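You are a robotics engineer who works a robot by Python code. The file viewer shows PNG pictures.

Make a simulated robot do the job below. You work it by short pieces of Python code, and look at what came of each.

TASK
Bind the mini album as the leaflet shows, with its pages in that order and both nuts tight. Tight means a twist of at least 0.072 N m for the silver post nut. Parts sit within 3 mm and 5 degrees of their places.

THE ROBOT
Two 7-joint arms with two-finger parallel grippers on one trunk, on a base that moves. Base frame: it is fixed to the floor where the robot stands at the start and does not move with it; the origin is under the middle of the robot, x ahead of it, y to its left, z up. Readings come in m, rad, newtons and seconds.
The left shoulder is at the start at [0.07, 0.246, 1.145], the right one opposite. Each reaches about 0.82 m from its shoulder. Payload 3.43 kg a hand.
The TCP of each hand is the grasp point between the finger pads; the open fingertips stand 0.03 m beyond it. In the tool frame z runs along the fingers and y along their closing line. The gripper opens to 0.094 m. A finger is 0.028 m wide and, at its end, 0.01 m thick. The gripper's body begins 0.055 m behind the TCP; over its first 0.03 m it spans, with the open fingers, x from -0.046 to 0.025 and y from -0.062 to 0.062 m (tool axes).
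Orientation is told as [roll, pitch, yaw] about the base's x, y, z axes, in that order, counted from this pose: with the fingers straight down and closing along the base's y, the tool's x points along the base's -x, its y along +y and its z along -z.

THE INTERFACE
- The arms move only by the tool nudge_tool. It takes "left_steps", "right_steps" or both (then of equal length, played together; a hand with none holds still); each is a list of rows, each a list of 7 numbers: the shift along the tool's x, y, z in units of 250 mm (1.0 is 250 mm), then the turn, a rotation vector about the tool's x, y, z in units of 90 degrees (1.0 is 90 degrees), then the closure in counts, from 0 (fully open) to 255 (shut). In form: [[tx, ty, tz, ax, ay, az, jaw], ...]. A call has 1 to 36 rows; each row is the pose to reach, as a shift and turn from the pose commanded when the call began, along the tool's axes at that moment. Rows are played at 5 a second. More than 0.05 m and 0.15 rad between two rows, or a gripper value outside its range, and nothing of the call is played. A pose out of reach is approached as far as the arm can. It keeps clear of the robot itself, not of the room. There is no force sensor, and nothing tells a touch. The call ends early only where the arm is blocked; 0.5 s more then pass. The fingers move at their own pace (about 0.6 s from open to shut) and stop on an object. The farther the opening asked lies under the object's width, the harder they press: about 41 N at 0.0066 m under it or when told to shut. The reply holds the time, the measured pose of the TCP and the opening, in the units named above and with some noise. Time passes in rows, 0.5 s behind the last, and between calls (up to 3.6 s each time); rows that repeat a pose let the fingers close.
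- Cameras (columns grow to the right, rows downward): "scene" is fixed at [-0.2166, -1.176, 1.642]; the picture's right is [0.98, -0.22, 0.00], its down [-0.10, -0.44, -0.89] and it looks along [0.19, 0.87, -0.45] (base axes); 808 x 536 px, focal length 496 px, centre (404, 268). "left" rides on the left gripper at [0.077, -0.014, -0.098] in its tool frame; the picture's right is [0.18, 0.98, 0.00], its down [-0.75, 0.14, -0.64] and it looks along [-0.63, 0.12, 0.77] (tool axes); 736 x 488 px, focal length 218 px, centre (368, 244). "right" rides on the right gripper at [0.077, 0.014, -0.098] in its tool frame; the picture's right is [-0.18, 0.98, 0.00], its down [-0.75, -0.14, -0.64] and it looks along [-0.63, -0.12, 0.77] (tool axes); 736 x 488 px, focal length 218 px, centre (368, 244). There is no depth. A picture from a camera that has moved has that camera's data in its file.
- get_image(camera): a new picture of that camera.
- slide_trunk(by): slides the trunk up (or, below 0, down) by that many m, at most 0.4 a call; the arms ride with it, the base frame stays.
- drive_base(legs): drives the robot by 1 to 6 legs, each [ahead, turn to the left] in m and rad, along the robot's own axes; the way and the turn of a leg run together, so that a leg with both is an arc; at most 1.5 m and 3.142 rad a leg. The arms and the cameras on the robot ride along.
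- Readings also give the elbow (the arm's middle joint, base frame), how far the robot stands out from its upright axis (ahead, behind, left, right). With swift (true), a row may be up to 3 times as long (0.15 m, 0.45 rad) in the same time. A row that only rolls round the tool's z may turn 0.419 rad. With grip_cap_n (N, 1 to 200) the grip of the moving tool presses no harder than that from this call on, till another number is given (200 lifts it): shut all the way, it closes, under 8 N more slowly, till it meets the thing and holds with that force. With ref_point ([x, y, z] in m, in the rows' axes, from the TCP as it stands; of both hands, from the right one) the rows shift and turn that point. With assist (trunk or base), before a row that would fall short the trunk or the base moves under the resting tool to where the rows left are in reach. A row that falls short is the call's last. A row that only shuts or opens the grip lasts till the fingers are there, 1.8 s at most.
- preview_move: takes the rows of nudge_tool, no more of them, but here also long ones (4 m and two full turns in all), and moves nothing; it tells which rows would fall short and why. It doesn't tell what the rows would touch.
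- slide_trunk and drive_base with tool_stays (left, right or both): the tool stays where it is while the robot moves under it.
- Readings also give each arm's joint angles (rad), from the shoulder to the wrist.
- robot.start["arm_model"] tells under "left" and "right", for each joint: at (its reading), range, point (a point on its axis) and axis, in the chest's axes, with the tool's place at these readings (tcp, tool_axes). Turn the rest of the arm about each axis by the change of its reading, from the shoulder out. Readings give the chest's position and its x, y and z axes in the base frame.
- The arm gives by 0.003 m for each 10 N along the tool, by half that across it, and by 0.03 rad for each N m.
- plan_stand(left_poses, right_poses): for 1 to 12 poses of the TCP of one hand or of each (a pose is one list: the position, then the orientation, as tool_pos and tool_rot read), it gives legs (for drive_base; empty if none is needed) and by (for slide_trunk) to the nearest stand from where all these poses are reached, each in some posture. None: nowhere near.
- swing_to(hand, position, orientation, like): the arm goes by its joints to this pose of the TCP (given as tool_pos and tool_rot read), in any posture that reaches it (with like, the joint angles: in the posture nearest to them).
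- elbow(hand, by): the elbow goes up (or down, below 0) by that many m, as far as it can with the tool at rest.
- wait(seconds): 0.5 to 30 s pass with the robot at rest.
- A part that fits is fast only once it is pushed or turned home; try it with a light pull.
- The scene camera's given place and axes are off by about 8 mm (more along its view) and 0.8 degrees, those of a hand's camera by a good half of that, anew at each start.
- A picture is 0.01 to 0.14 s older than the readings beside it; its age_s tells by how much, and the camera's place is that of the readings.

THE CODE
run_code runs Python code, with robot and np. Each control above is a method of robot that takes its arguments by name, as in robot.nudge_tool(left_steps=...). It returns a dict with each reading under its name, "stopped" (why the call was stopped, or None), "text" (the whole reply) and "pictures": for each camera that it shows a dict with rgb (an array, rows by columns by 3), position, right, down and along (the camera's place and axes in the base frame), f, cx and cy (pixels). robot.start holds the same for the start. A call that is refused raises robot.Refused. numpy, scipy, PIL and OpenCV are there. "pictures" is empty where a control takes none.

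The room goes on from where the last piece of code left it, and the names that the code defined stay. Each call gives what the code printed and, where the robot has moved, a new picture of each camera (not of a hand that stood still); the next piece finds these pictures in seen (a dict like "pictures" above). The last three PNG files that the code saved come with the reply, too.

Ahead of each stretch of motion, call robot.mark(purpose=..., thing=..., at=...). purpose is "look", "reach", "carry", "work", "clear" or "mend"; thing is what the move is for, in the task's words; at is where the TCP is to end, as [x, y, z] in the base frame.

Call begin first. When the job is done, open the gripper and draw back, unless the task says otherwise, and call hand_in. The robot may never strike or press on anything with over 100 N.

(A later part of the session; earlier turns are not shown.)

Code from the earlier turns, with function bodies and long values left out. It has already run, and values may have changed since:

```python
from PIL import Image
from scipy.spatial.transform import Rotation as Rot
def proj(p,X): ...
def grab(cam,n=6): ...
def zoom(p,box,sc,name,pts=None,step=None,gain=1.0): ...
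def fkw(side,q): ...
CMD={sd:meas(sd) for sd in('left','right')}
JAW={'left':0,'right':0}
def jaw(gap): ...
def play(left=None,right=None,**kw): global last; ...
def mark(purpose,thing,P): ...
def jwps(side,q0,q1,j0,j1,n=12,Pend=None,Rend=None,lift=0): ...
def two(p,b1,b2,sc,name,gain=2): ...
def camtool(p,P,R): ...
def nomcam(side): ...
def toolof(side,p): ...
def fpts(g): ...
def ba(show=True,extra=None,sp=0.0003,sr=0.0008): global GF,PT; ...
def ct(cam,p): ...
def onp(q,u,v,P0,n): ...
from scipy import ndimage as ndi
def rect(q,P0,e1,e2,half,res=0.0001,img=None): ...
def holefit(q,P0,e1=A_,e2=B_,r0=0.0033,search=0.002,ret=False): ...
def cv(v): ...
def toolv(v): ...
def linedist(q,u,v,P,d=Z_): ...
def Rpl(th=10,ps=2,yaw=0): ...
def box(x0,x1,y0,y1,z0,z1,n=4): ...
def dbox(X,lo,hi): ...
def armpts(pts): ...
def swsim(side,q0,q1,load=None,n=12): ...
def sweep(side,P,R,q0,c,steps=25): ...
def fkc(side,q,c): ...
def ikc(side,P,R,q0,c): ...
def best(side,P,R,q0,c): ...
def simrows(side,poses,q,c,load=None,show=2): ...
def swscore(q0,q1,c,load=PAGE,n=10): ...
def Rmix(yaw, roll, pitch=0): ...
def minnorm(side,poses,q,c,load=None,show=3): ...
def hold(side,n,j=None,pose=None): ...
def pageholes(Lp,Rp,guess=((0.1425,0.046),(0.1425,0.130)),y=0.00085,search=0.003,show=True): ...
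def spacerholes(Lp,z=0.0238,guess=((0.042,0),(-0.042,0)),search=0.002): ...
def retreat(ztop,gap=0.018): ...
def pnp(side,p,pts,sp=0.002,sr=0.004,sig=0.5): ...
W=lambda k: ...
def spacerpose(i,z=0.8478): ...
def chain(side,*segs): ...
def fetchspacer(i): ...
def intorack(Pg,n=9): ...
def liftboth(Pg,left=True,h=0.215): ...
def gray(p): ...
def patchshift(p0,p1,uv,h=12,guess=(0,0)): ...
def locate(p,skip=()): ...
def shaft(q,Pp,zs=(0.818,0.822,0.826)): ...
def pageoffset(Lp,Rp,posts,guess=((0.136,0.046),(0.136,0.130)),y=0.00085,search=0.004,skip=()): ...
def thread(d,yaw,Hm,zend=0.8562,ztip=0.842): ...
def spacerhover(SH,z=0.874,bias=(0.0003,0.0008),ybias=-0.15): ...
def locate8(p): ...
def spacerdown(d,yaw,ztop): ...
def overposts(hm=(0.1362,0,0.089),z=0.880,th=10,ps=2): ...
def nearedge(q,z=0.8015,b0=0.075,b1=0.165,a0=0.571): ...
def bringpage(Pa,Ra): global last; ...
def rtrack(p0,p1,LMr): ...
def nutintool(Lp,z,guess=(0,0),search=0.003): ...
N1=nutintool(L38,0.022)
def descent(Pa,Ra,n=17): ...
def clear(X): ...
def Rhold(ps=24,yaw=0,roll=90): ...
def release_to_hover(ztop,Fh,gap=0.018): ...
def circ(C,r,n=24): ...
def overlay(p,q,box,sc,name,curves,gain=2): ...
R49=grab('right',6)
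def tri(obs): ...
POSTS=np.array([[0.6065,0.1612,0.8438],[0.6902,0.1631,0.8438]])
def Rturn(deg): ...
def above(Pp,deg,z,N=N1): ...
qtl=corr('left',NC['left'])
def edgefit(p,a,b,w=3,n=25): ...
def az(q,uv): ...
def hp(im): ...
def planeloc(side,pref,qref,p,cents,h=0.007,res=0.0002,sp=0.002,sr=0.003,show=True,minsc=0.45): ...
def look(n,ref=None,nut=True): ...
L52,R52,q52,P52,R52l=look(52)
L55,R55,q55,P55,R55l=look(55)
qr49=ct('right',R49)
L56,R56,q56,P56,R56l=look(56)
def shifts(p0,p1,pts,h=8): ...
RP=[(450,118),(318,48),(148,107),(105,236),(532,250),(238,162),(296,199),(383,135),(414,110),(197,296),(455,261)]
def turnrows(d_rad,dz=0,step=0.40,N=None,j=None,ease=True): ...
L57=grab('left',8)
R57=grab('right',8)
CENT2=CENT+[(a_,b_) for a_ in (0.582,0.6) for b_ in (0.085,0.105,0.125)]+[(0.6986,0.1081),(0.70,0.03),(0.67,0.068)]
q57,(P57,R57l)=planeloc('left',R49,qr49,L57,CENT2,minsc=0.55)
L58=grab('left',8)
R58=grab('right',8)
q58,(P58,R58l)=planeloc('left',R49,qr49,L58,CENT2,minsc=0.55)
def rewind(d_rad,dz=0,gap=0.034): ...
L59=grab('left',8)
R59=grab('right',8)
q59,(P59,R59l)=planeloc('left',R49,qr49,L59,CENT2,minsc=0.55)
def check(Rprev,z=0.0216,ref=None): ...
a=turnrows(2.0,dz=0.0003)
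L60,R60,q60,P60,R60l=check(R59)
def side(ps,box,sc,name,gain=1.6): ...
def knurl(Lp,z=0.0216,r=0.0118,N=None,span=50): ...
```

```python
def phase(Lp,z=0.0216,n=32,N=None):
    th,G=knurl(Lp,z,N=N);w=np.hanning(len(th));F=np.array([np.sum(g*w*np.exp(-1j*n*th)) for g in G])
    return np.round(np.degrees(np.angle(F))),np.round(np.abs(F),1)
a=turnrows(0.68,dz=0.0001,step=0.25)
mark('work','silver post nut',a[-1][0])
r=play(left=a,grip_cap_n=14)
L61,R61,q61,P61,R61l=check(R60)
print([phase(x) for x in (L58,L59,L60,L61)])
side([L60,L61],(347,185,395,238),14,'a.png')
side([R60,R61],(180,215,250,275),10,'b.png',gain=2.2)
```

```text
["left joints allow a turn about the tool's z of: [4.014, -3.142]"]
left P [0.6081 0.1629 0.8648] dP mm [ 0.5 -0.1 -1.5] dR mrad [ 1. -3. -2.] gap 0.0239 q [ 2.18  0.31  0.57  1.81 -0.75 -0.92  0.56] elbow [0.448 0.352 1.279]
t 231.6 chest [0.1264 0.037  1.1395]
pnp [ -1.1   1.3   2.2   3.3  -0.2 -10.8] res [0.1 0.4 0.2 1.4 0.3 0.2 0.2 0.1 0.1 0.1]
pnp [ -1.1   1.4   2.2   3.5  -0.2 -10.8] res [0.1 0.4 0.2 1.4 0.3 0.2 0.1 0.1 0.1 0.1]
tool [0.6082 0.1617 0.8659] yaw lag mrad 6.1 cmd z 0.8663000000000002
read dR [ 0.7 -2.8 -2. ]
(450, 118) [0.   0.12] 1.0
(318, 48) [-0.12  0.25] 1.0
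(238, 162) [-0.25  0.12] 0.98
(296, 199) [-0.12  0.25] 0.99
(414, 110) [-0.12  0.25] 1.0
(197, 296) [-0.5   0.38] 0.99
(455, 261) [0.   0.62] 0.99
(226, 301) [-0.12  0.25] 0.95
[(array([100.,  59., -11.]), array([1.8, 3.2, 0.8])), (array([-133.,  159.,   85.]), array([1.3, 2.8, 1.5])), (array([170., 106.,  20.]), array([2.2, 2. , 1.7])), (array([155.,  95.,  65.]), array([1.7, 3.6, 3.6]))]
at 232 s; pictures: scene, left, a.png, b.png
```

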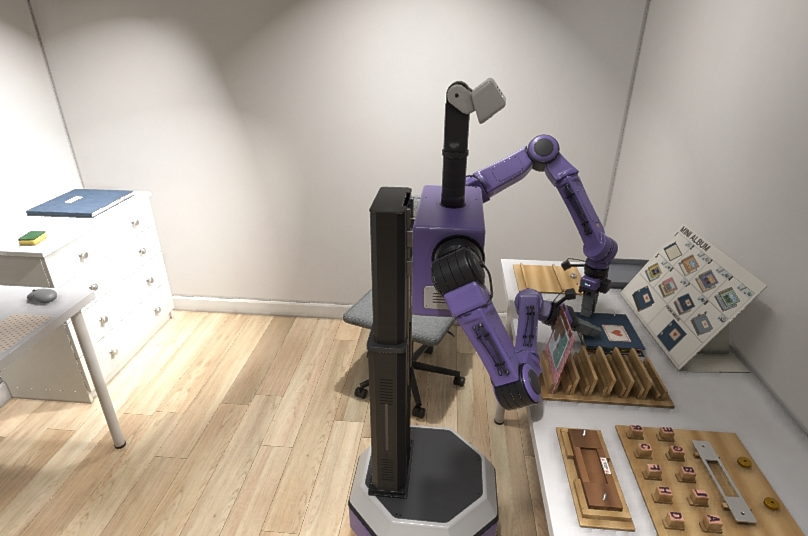

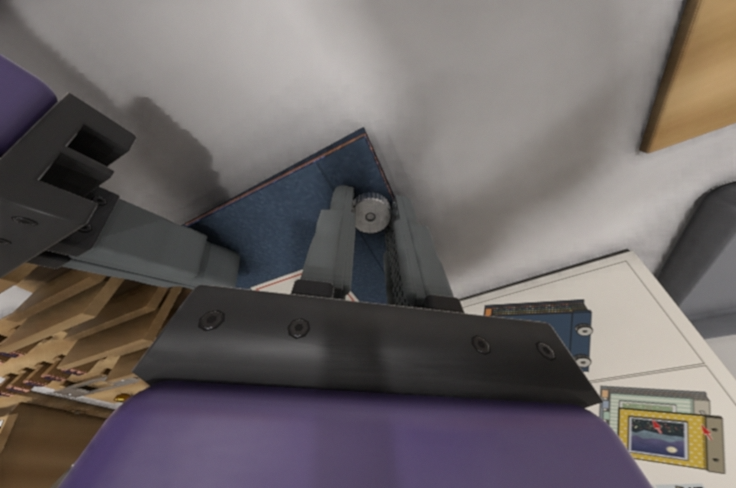

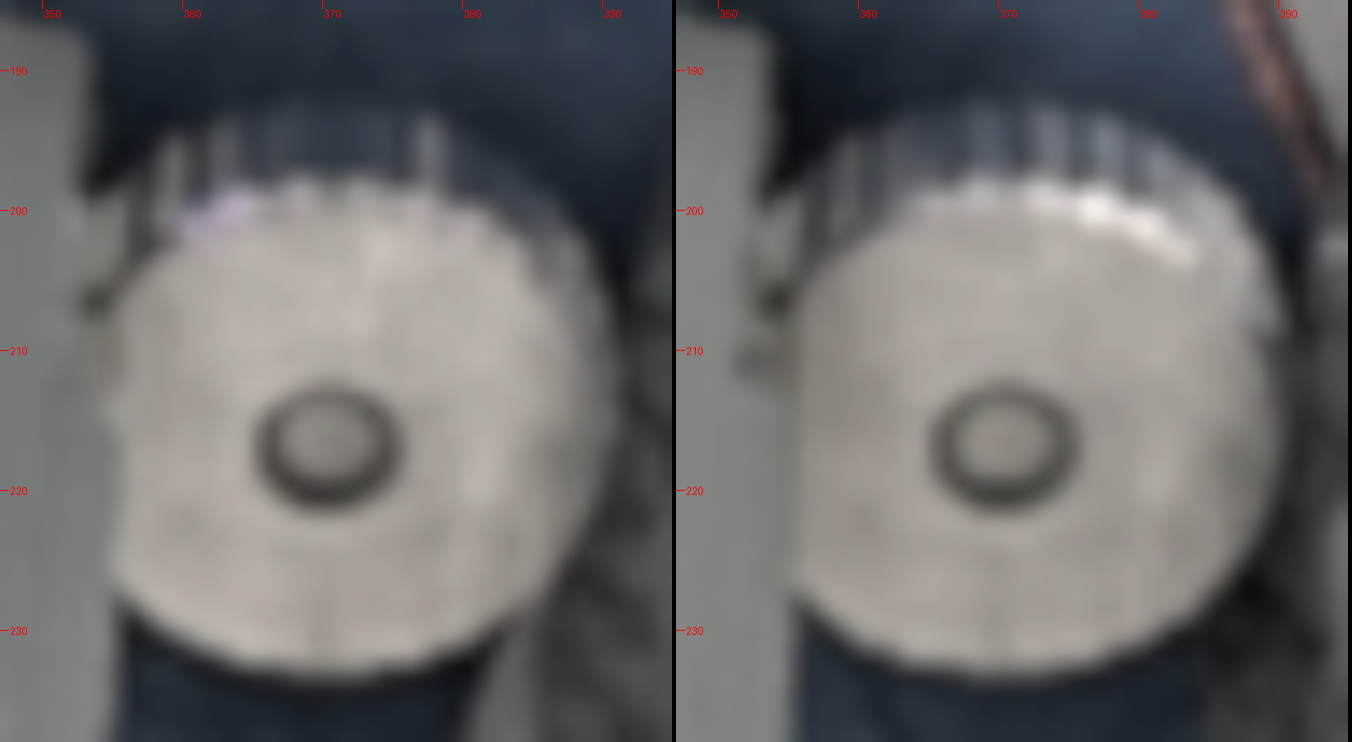

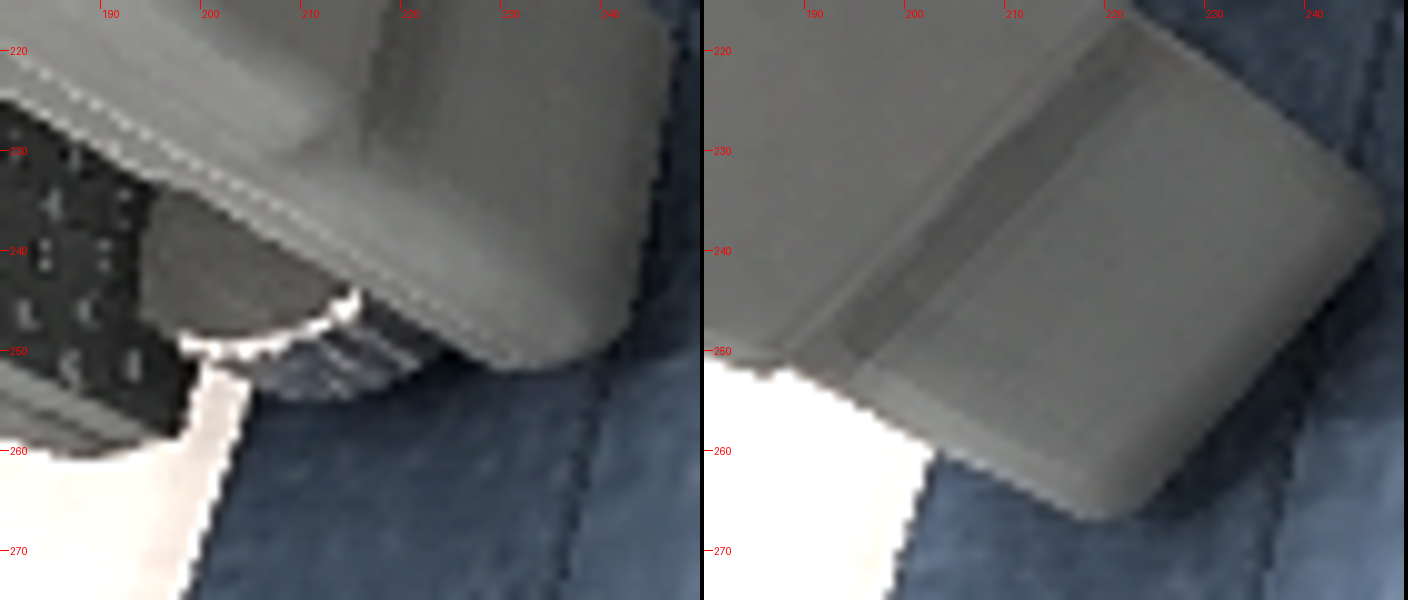

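```python
a=turnrows(3.52,dz=0.0003)
mark('work','silver post nut',a[-1][0])
r=play(left=a,grip_cap_n=14)
L62,R62,q62,P62,R62l=check(R61)
print([phase(x) for x in (L58,L61,L62)])
side([L58,L62],(347,185,395,238),14,'a.png',gain=1.2)
side([R58,R62],(180,205,250,275),10,'b.png',gain=2.2)
```

```text
["left joints allow a turn about the tool's z of: [0.349, -6.283]"]
left P [0.6069 0.1633 0.8648] dP mm [ 0.2 -0.1 -1.2] dR mrad [-1. -2.  2.] gap 0.0237 q [ 1.74  0.66  1.12  1.81 -1.11 -1.43 -2.62] elbow [0.446 0.432 1.173]
t 234.1 chest [0.1256 0.036  1.1424]
pnp [ 2.2 -0.6 -0.8  1.3  3.1 -1.5] res [0.2 0.2 0.2 0.1 0.3 0.3 0.  0.4 1.4 0.2 0.3 0.5 0.1 0.4 0.2 0.6 0.6 0.5 0.6 0.2 0.3 0.5 0.2 0.2]
pnp [ 2.2 -0.6 -0.7  1.2  3.2 -1.4] res [0.2 0.2 0.2 0.1 0.3 0.3 0.  0.4 1.4 0.2 0.3 0.4 0.1 0.4 0.2 0.6 0.6 0.5 0.6 0.2 0.3 0.5 0.2 0.2]
tool [0.6064 0.1622 0.8656] yaw lag mrad 2.3 cmd z 0.8660000000000002
read dR [ 0.2 -3.5 -0.8]
(450, 118) [0.12 0.12] 1.0
(318, 48) [0.12 0.  ] 1.0
(238, 162) [0.38 0.  ] 0.98
(296, 199) [0.38 0.  ] 1.0
(414, 110) [ 0.25 -0.12] 1.0
(197, 296) [0.62 0.  ] 0.99
(455, 261) [ 0.62 -0.12] 1.0
(226, 301) [ 0.25 -0.12] 0.99
[(array([100.,  59., -11.]), array([1.8, 3.2, 0.8])), (array([155.,  95.,  65.]), array([1.7, 3.6, 3.6])), (array([150.,  97.,  45.]), array([1.9, 3.4, 3.7]))]
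at 234 s; pictures: scene, left, a.png, b.png
```

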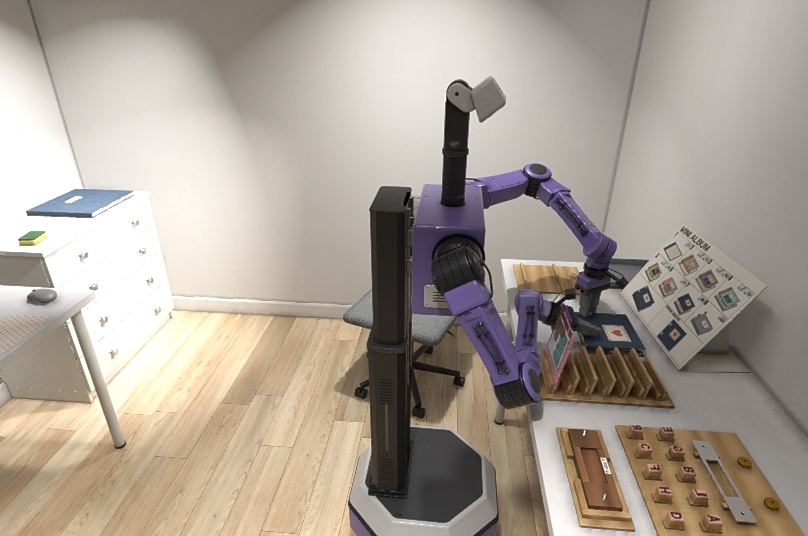

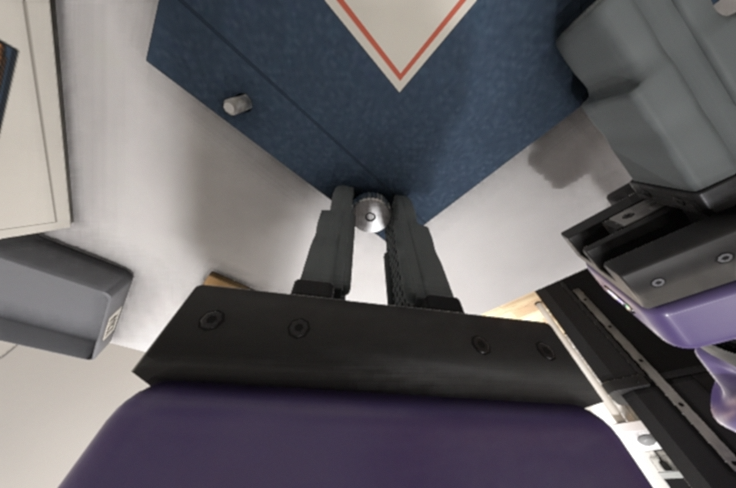

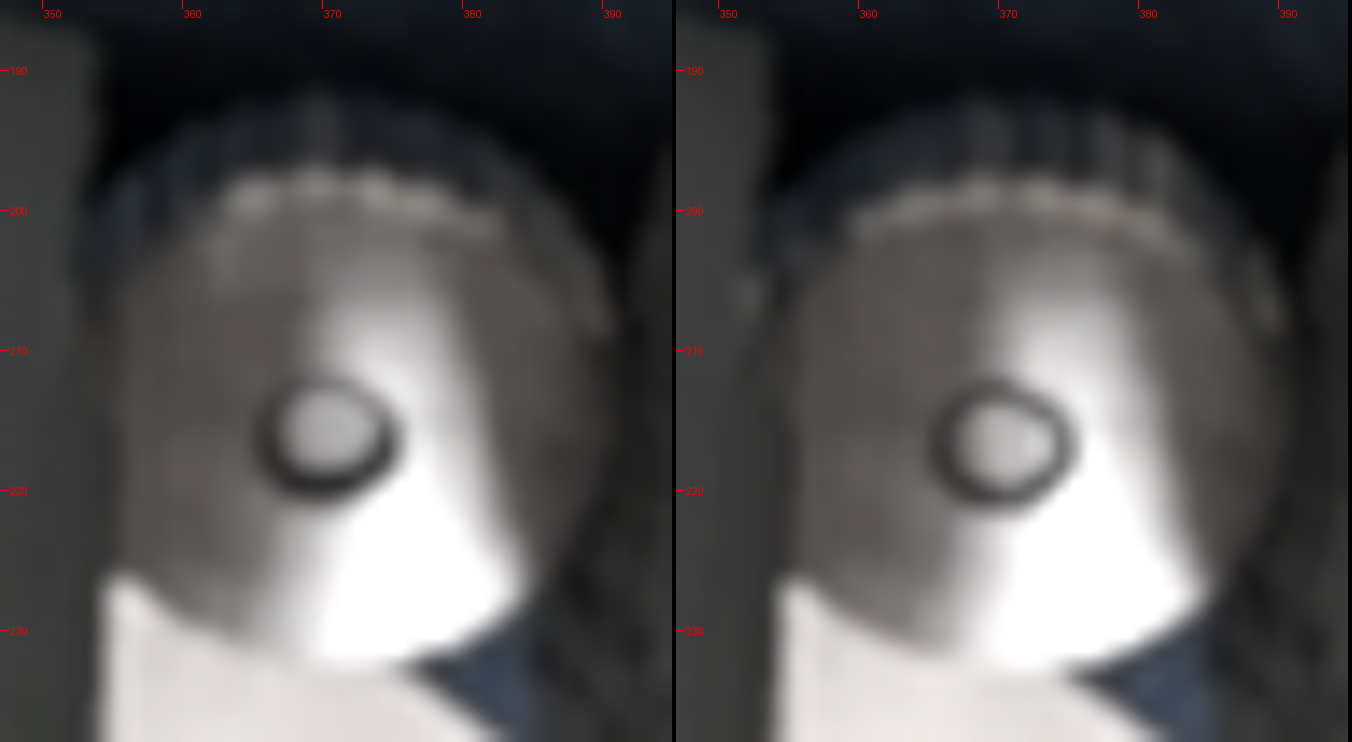

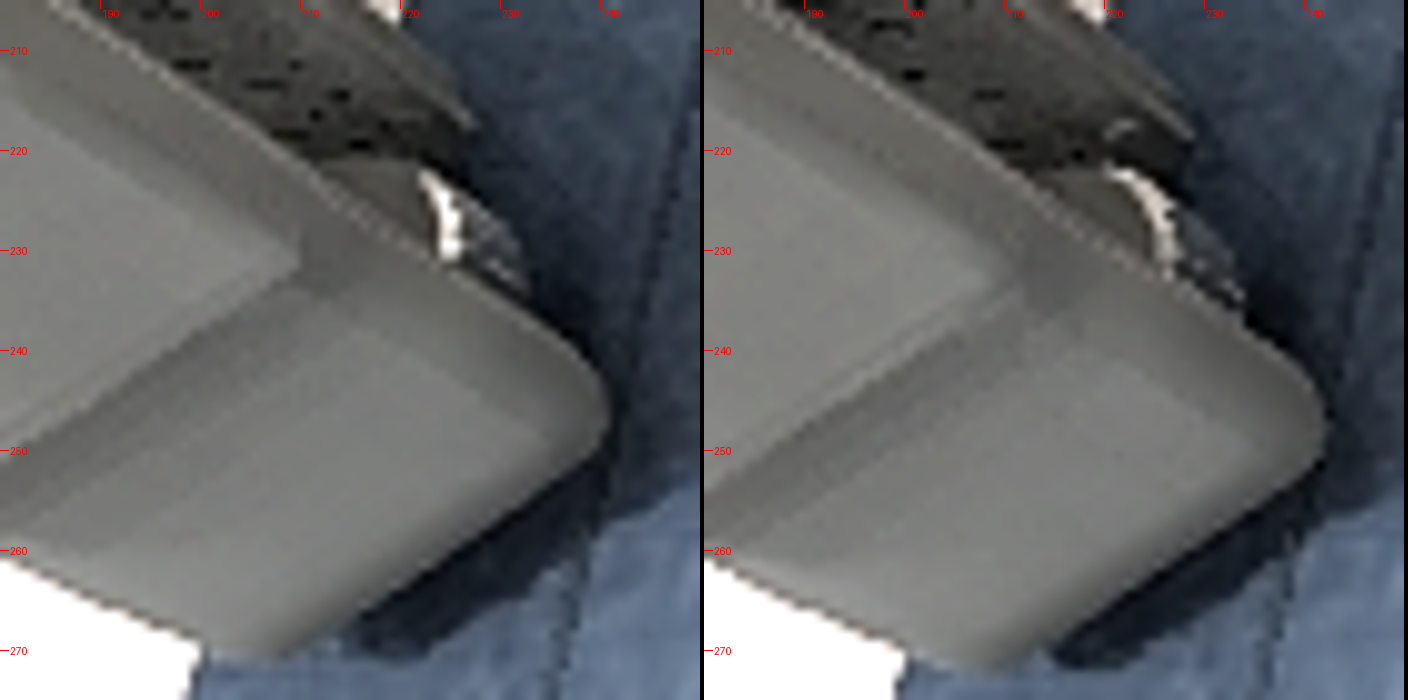

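```python
a=rewind(6.2)
mark('work','silver post nut',a[-1][0])
r=play(left=a,grip_cap_n=14)
L63=grab('left',10);R63=grab('right',8)
a=turnrows(2.0,dz=0.0003)
mark('work','silver post nut',a[-1][0])
r=play(left=a,grip_cap_n=14)
L64,R64,q64,P64,R64l=check(R63)
print([phase(x) for x in (L62,L63,L64)])
side([L60,L64],(347,185,395,238),14,'a.png',gain=1.6)
side([R60,R64],(180,215,250,275),10,'b.png',gain=2.2)
```

```text
["left joints allow a turn about the tool's z of: [6.283, -0.524]"]
left P [0.6068 0.1634 0.866 ] dP mm [ 0.1 -0.1 -0. ] dR mrad [0. 0. 3.] gap 0.0239 q [ 2.38 -0.19  0.19  1.82  0.17 -0.64  2.49] elbow [0.416 0.22  1.325]
t 239.4 chest [0.1258 0.0364 1.1396]
["left joints allow a turn about the tool's z of: [4.712, -2.618]"]
left P [0.6076 0.163  0.8646] dP mm [-0.1 -0.3 -1.1] dR mrad [-1. -3. -3.] gap 0.0239 q [ 2.25  0.19  0.46  1.81 -0.59 -0.79  1.09] elbow [0.44  0.318 1.301]
t 241.1 chest [0.1257 0.0353 1.1408]
pnp [-0.6  2.   0.2  6.3  5.  -5. ] res [0.1 0.1 0.1 0.5 4.4 0.2 0.3 0.4 0.4 0.4 0.5 0.1 0.  0.4 0.1 0.1 0.3 0.6 0.3]
pnp [-1.   2.  -0.2  4.9  7.9 -2.2] res [0.  0.1 0.1 0.3 0.3 0.4 3.1 0.3 0.3 0.6 0.3 0.5 0.1 0.1 0.3 0.  0.1 0.5 0.5 0.4]
tool [0.6081 0.1619 0.8657] yaw lag mrad 2.8 cmd z 0.8657000000000002
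read dR [-0.4 -2.4 -4. ]
(450, 118) [-0.12 -0.12] 1.0
(318, 48) [-0.12 -0.12] 1.0
(238, 162) [-0.12 -0.25] 0.97
(296, 199) [-0.38 -0.12] 0.99
(414, 110) [-0.38  0.  ] 1.0
(197, 296) [-0.5  -0.38] 1.0
(455, 261) [-0.88  0.  ] 0.99
(226, 301) [-0.38 -0.12] 0.93
[(array([150.,  97.,  45.]), array([1.9, 3.4, 3.7])), (array([ -62., -111., -169.]), array([1.3, 2.1, 2.8])), (array([ -83., -106.,   23.]), array([2. , 1.1, 1.2]))]
at 241 s; pictures: scene, left, a.png, b.png
```

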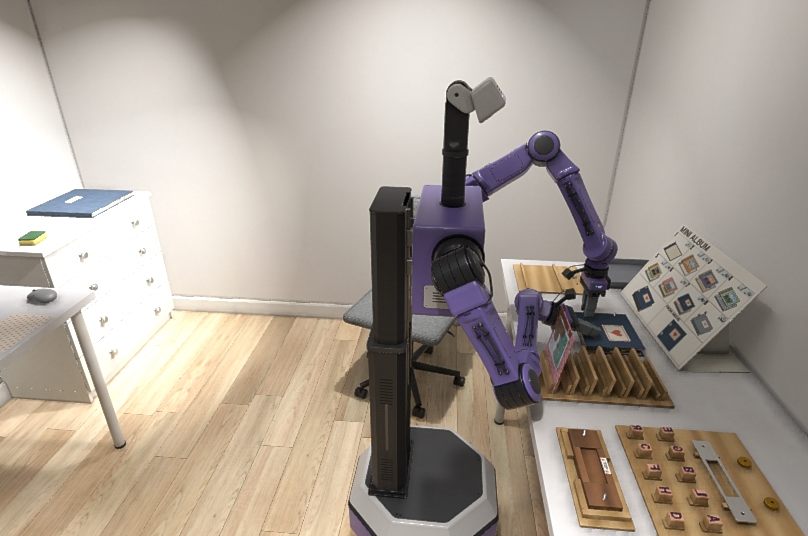

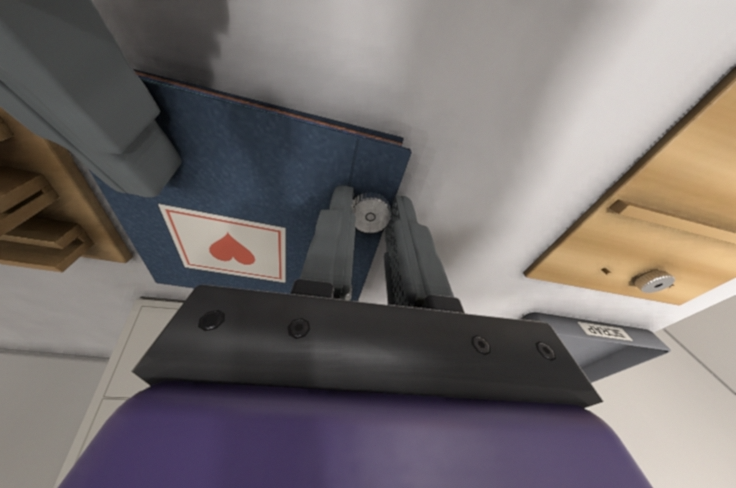

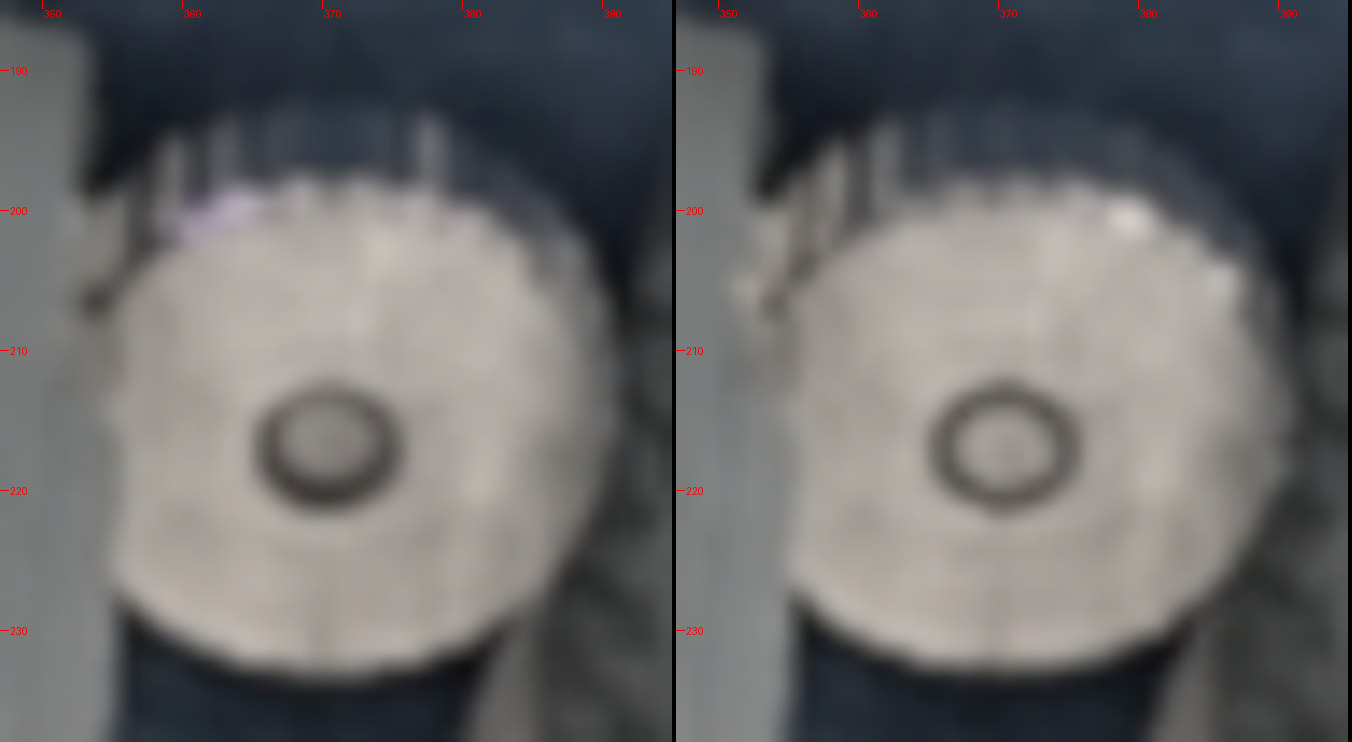

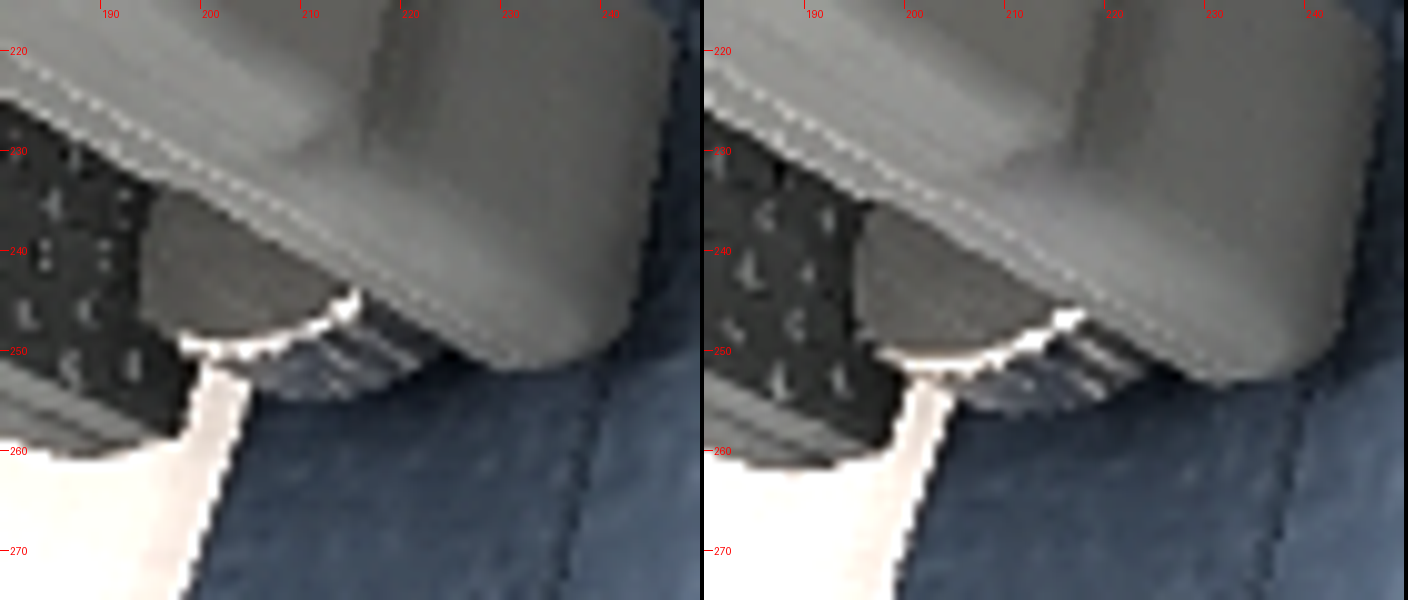

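```python
a=turnrows(4.2,dz=0.0006)
mark('work','silver post nut',a[-1][0])
r=play(left=a,grip_cap_n=14)
L65,R65,q65,P65,R65l=check(R64)
print([phase(x) for x in (L63,L64,L65)])
side([L62,L65],(347,185,395,238),14,'a.png',gain=1.2)
side([R62,R65],(180,205,250,275),10,'b.png',gain=2.2)
```

```text
["left joints allow a turn about the tool's z of: [0.349, -6.283]"]
left P [0.6074 0.1628 0.8641] dP mm [ 0.7 -0.7 -1. ] dR mrad [-3. -5. -2.] gap 0.0239 q [ 1.76  0.66  1.12  1.82 -1.1  -1.43 -2.62] elbow [0.445 0.434 1.171]
t 243.9 chest [0.1256 0.0355 1.1385]
pnp [ 0.1  0.3  0.1  0.4  6.7 -3.2] res [0.2 0.1 0.3 0.1 0.3 0.4 0.1 0.7 0.5 0.3 0.2 0.6 0.2 0.6 0.3 0.6 0.5 0.4 0.4 0.2 0.3 0.4 0.2 0.1]
pnp [ 0.2  0.3  0.1  0.4  6.2 -3.4] res [0.2 0.1 0.2 0.1 0.2 0.4 0.1 0.7 0.5 0.3 0.2 0.6 0.2 0.6 0.3 0.6 0.5 0.5 0.4 0.2 0.3 0.4 0.2 0.1]
tool [0.6064 0.1623 0.8649] yaw lag mrad 4.8 cmd z 0.8651000000000002
read dR [-5.9 -6.9 -1.8]
(450, 118) [0. 0.] 1.0
(318, 48) [0. 0.] 1.0
(238, 162) [ 0.12 -0.38] 0.98
(296, 199) [ 0.12 -0.38] 0.99
(414, 110) [0.25 0.  ] 1.0
(197, 296) [ 0.12 -0.62] 1.0
(455, 261) [-0.12 -0.25] 1.0
(226, 301) [ 0.38 -0.62] 0.95
[(array([ -62., -111., -169.]), array([1.3, 2.1, 2.8])), (array([ -83., -106.,   23.]), array([2. , 1.1, 1.2])), (array([-163.,  143.,   41.]), array([2.5, 2.4, 0.8]))]
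at 244 s; pictures: scene, left, a.png, b.png
```

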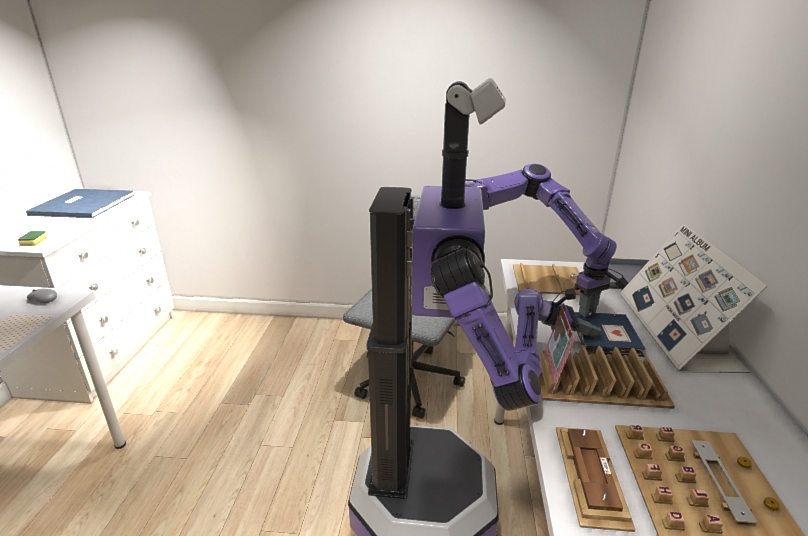

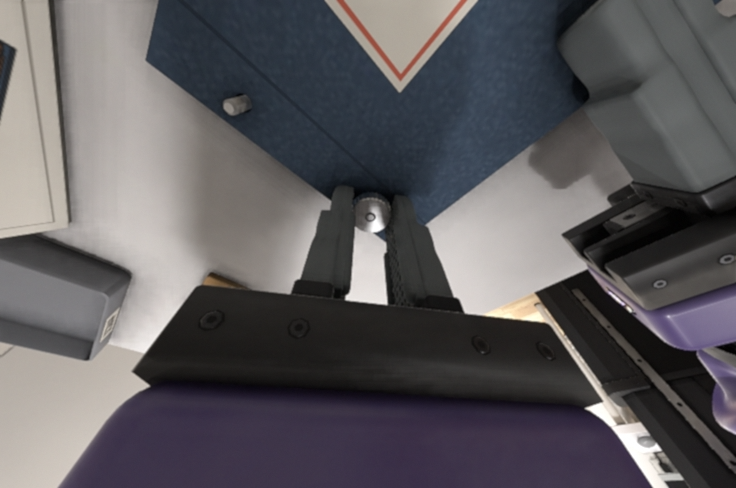

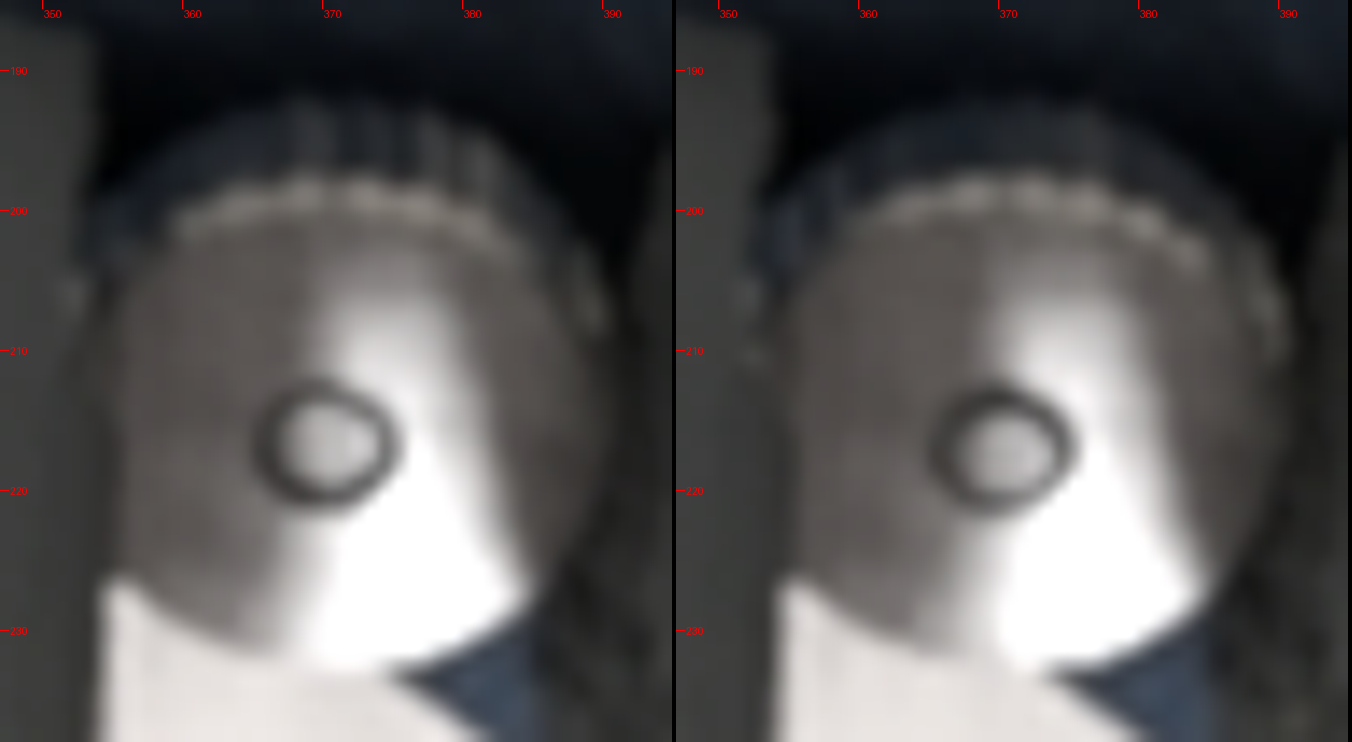

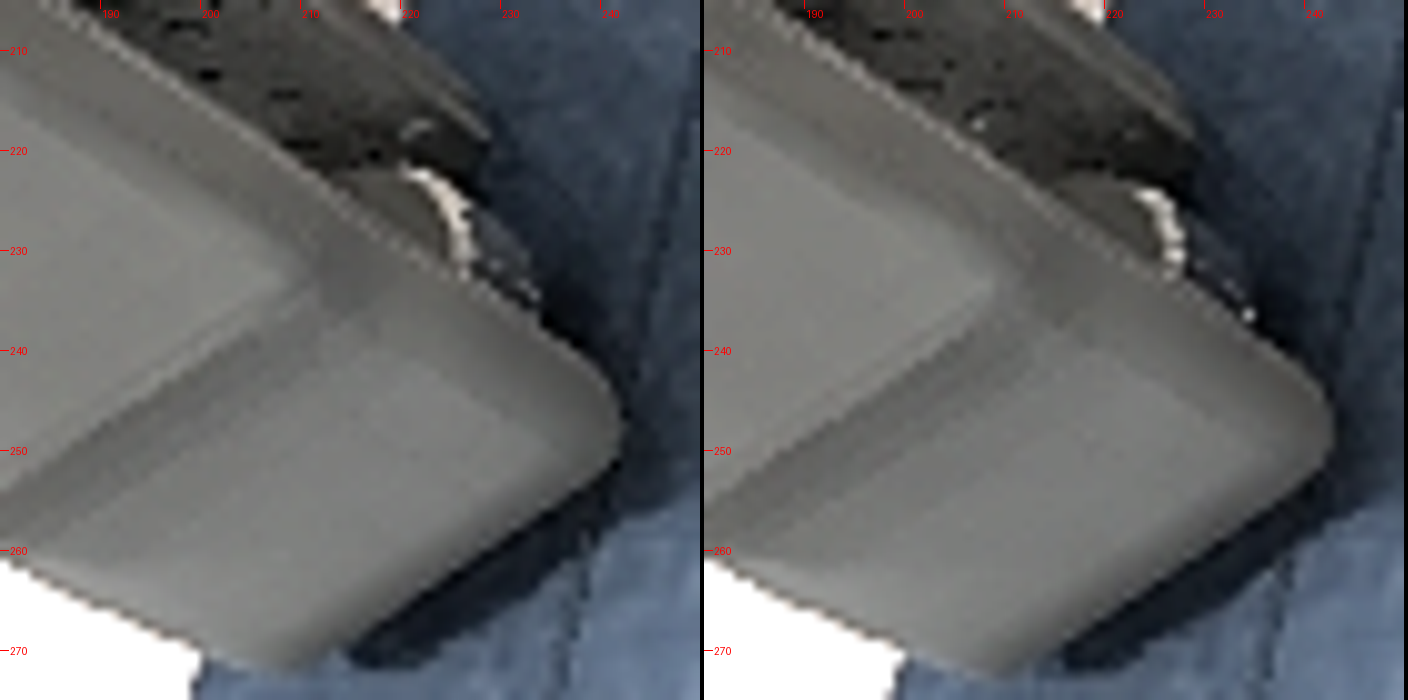

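```python
shifts(R57,R65,[(450,118),(318,48),(532,250),(238,162),(244,166),(296,199),(383,135),(414,110),(241,143),(196,295),(455,261),(226,301),(260,293),(440,270)],h=6)
shifts(L62,L65,[(150,60),(237,104),(400,80),(345,5),(70,228),(112,320),(215,275)],h=8)
side([R57,R65],(185,275,275,310),8,'a.png',gain=2.2)
def tipoff(Lp):
    q=dict(qtl);q['rgb']=Lp['rgb'];g=gray(Lp).astype(np.float32)
    v=np.arange(209,225,0.1);u=np.arange(369,371.6,0.5)
    return v,np.mean([ndi.map_coordinates(g,[v-.5,0*v+x-.5],order=3) for x in u],0)
for nm,Lp in (('57',L57),('58',L58),('60',L60),('61',L61),('62',L62),('63',L63),('64',L64),('65',L65)):
    v,g=tipoff(Lp);d=np.gradient(g)
    def pk(lo,hi,sg): m=(v>lo)&(v<hi);return round(float(v[m][np.argmax(sg*d[m])]),1)
    e=[pk(210,213.6,-1),pk(212.6,216.5,1),pk(216.8,220.8,-1),pk(219.8,223,1)];print(nm,e,'tip-hole px %.2f'%((e[1]+e[2]-e[0]-e[3])/2))
```

```text
(450, 118) [-0.38  0.  ] 0.99
(318, 48) [-0.25  0.12] 1.0
(532, 250) [-0.38  0.  ] 0.98
(238, 162) [-0.5   0.12] 0.97
(244, 166) [-0.25  0.25] 0.98
(296, 199) [-0.38  0.  ] 0.99
(383, 135) [-0.38  0.12] 1.0
(414, 110) [-0.38  0.25] 1.0
(241, 143) [-0.38  0.  ] 0.99
(196, 295) [-0.62  0.12] 1.0
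(455, 261) [-0.5   0.12] 1.0
(226, 301) [-0.25  0.25] 0.93
(260, 293) [1. 0.] 0.9
(440, 270) [-0.12  0.  ] 0.98
(150, 60) [-0.5   0.12] 1.0
(237, 104) [-0.25  0.38] 0.98
(400, 80) [0.25 0.62] 1.0
(345, 5) [0.   0.12] 1.0
(70, 228) [-2.25  0.25] 0.99
(112, 320) [-2.38  1.  ] 0.96
(215, 275) [-1.62  0.75] 1.0
57 [212.1, 214.3, 218.0, 221.0] tip-hole px -0.40
58 [211.7, 213.2, 218.6, 220.9] tip-hole px -0.40
60 [212.6, 214.2, 219.1, 221.4] tip-hole px -0.35
61 [212.3, 214.2, 219.2, 221.4] tip-hole px -0.15
62 [212.1, 214.1, 219.6, 221.4] tip-hole px 0.10
63 [212.2, 214.1, 219.7, 221.5] tip-hole px 0.05
64 [212.4, 214.3, 219.8, 221.5] tip-hole px 0.10
65 [212.7, 214.8, 219.9, 221.9] tip-hole px 0.05
at 244 s; pictures: a.png
```

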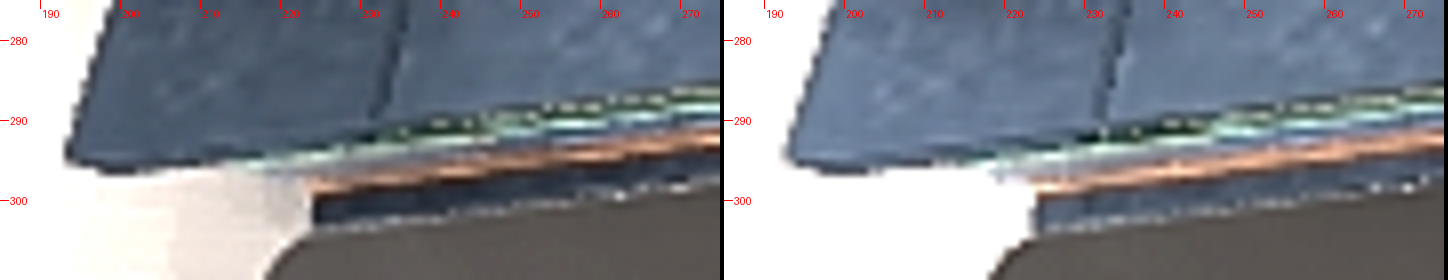

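```python
a=rewind(4.2)
mark('work','silver post nut',a[-1][0])
r=play(left=a,grip_cap_n=14)
L66=grab('left',10);R66=grab('right',8)
a=turnrows(0.68,dz=0.0001,step=0.25)
mark('work','silver post nut',a[-1][0])
r=play(left=a,grip_cap_n=14)
L67,R67,q67,P67,R67l=check(R66)
print([phase(x) for x in (L65,L66,L67)])
side([L66,L67],(347,185,395,238),14,'a.png',gain=1.6)
side([R64,R66],(180,215,250,275),10,'b.png',gain=2.2)
```

```text
["left joints allow a turn about the tool's z of: [4.712, -2.618]"]
left P [0.6075 0.1622 0.8649] dP mm [-0.1 -1.2 -0.2] dR mrad [-2. -4.  4.] gap 0.0239 q [ 2.25  0.2   0.46  1.82 -0.6  -0.8   1.11] elbow [0.443 0.32  1.298]
t 248.3 chest [0.1261 0.036  1.1403]
["left joints allow a turn about the tool's z of: [4.014, -3.316]"]
left P [0.6079 0.1623 0.8648] dP mm [ 0.3 -0.7 -0.2] dR mrad [-2. -2. -2.] gap 0.0239 q [ 2.16  0.34  0.59  1.81 -0.78 -0.93  0.59] elbow [0.447 0.356 1.274]
t 249.6 chest [0.1261 0.0365 1.1415]
pnp [-0.2  1.3  1.3  2.9 -0.6 -5.4] res [0.  0.6 0.3 0.7 0.2 0.3 0.2 0.1 0.2 0. ]
pnp [-0.1  1.3  1.3  2.9 -0.7 -5.3] res [0.  0.6 0.3 0.7 0.2 0.4 0.2 0.2 0.2 0. ]
tool [0.6078 0.1616 0.8652] yaw lag mrad 0.6 cmd z 0.8650000000000002
read dR [-0.2 -4.1 -2.9]
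(450, 118) [0. 0.] 1.0
(318, 48) [-0.12  0.  ] 1.0
(238, 162) [ 0.   -0.12] 0.99
(296, 199) [-0.25 -0.12] 1.0
(414, 110) [0. 0.] 1.0
(197, 296) [-0.5  -0.38] 0.98
(455, 261) [-0.62  0.25] 1.0
(226, 301) [ 0.   -0.25] 0.94
[(array([-163.,  143.,   41.]), array([2.5, 2.4, 0.8])), (array([-171.,  145.,   47.]), array([1.5, 1.8, 1.1])), (array([-175.,   87.,   66.]), array([2. , 2.7, 3.5]))]
at 250 s; pictures: scene, left, a.png, b.png
```

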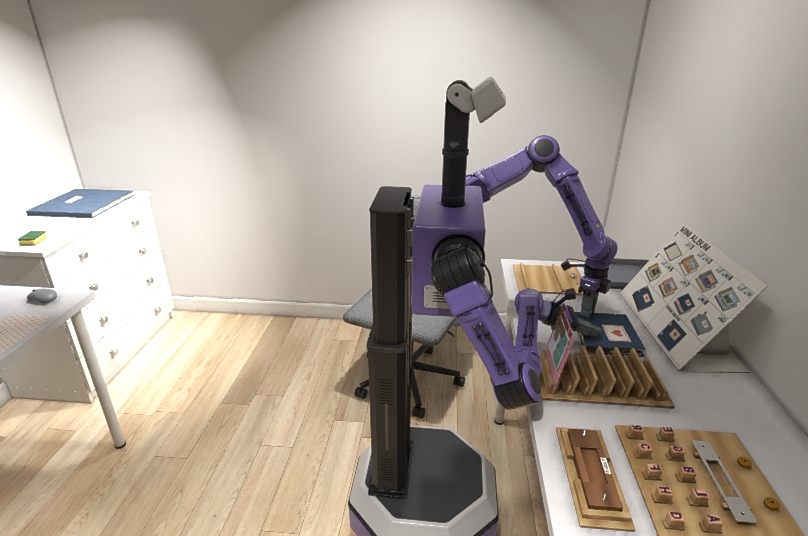

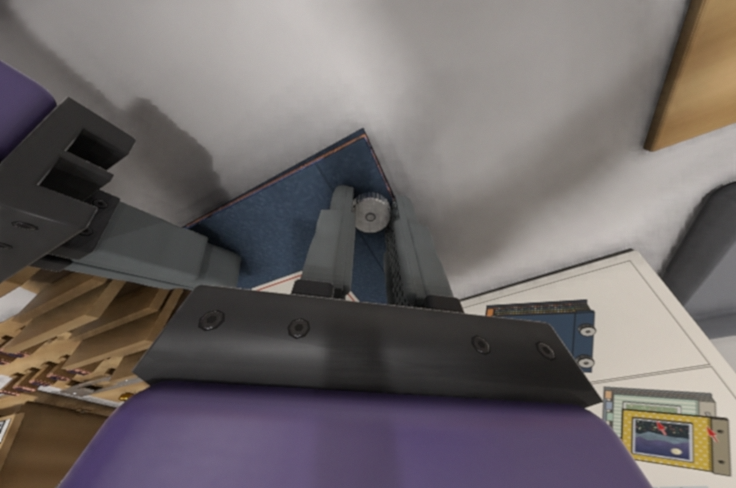

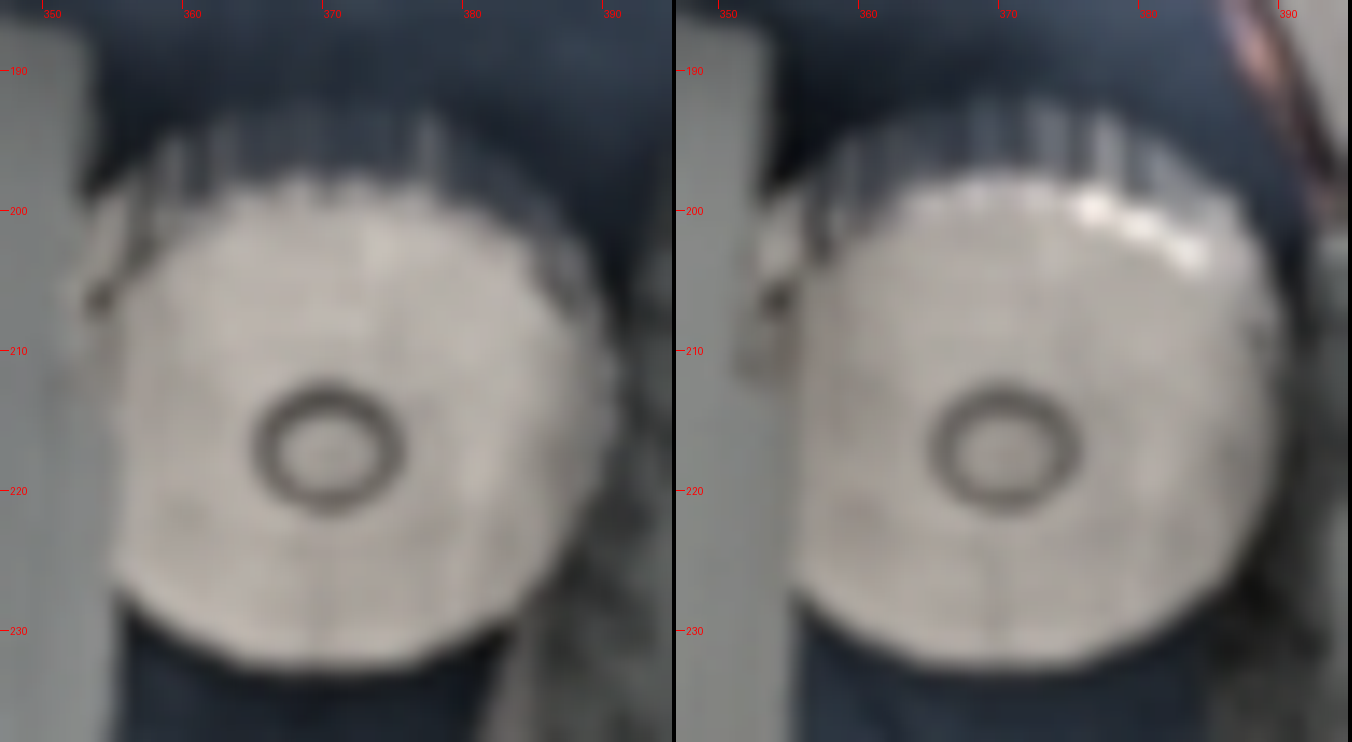

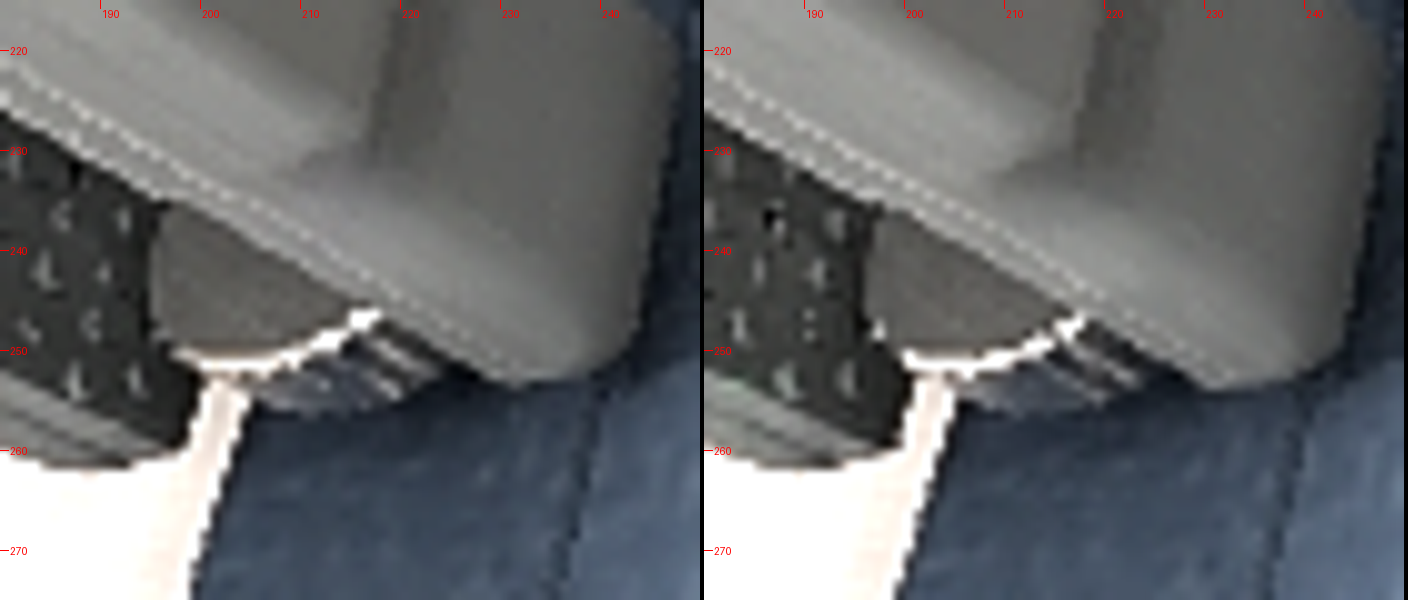

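```python
a=turnrows(3.52,dz=0.0005)
mark('work','silver post nut',a[-1][0])
r=play(left=a,grip_cap_n=14)
L68,R68,q68,P68,R68l=check(R67)
print([phase(x,n=30) for x in (L65,L66,L67,L68)])
side([L65,L68],(347,185,395,238),14,'a.png',gain=1.2)
side([R65,R68],(180,205,250,275),10,'b.png',gain=2.2)
```

```text
["left joints allow a turn about the tool's z of: [0.349, -6.283]"]
left P [0.6075 0.1614 0.8644] dP mm [ 0.9 -2.  -0.1] dR mrad [ 1. -5.  1.] gap 0.0239 q [ 1.75  0.65  1.12  1.81 -1.11 -1.42 -2.61] elbow [0.449 0.429 1.171]
t 252.0 chest [0.1257 0.0367 1.142 ]
pnp [-0.3 -0.1 -0.2  0.6  9.3 -8.7] res [0.2 0.1 0.3 0.1 0.5 0.4 0.1 0.5 0.3 0.3 0.3 0.5 0.1 0.6 0.3 0.6 0.5 0.5 0.5 0.3 0.3 0.5 0.2 0.1]
pnp [-0.2 -0.1 -0.2  0.6  8.4 -9.1] res [0.2 0.1 0.2 0.1 0.4 0.3 0.  0.5 0.5 0.3 0.3 0.5 0.2 0.6 0.2 0.6 0.5 0.5 0.5 0.2 0.3 0.5 0.2 0.1]
tool [0.6064 0.1619 0.8648] yaw lag mrad 13.0 cmd z 0.8645000000000003
read dR [ 1.2 -6.3  0.7]
(450, 118) [0.12 0.12] 1.0
(318, 48) [0.5  0.25] 1.0
(238, 162) [1.12 0.25] 0.98
(296, 199) [1.25 0.  ] 1.0
(414, 110) [ 0.88 -0.25] 1.0
(197, 296) [1.88 0.25] 0.99
(455, 261) [ 1.88 -0.75] 0.99
(226, 301) [ 0.88 -0.12] 0.95
[(array([-161.,  154.,   50.]), array([2.6, 4.4, 0.5])), (array([180., 143.,  67.]), array([1.2, 3.5, 1.1])), (array([-167.,  101.,   67.]), array([1.6, 3.5, 4.8])), (array([-175.,  124.,   68.]), array([1.4, 3.8, 2.1]))]
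at 252 s; pictures: scene, left, a.png, b.png
```

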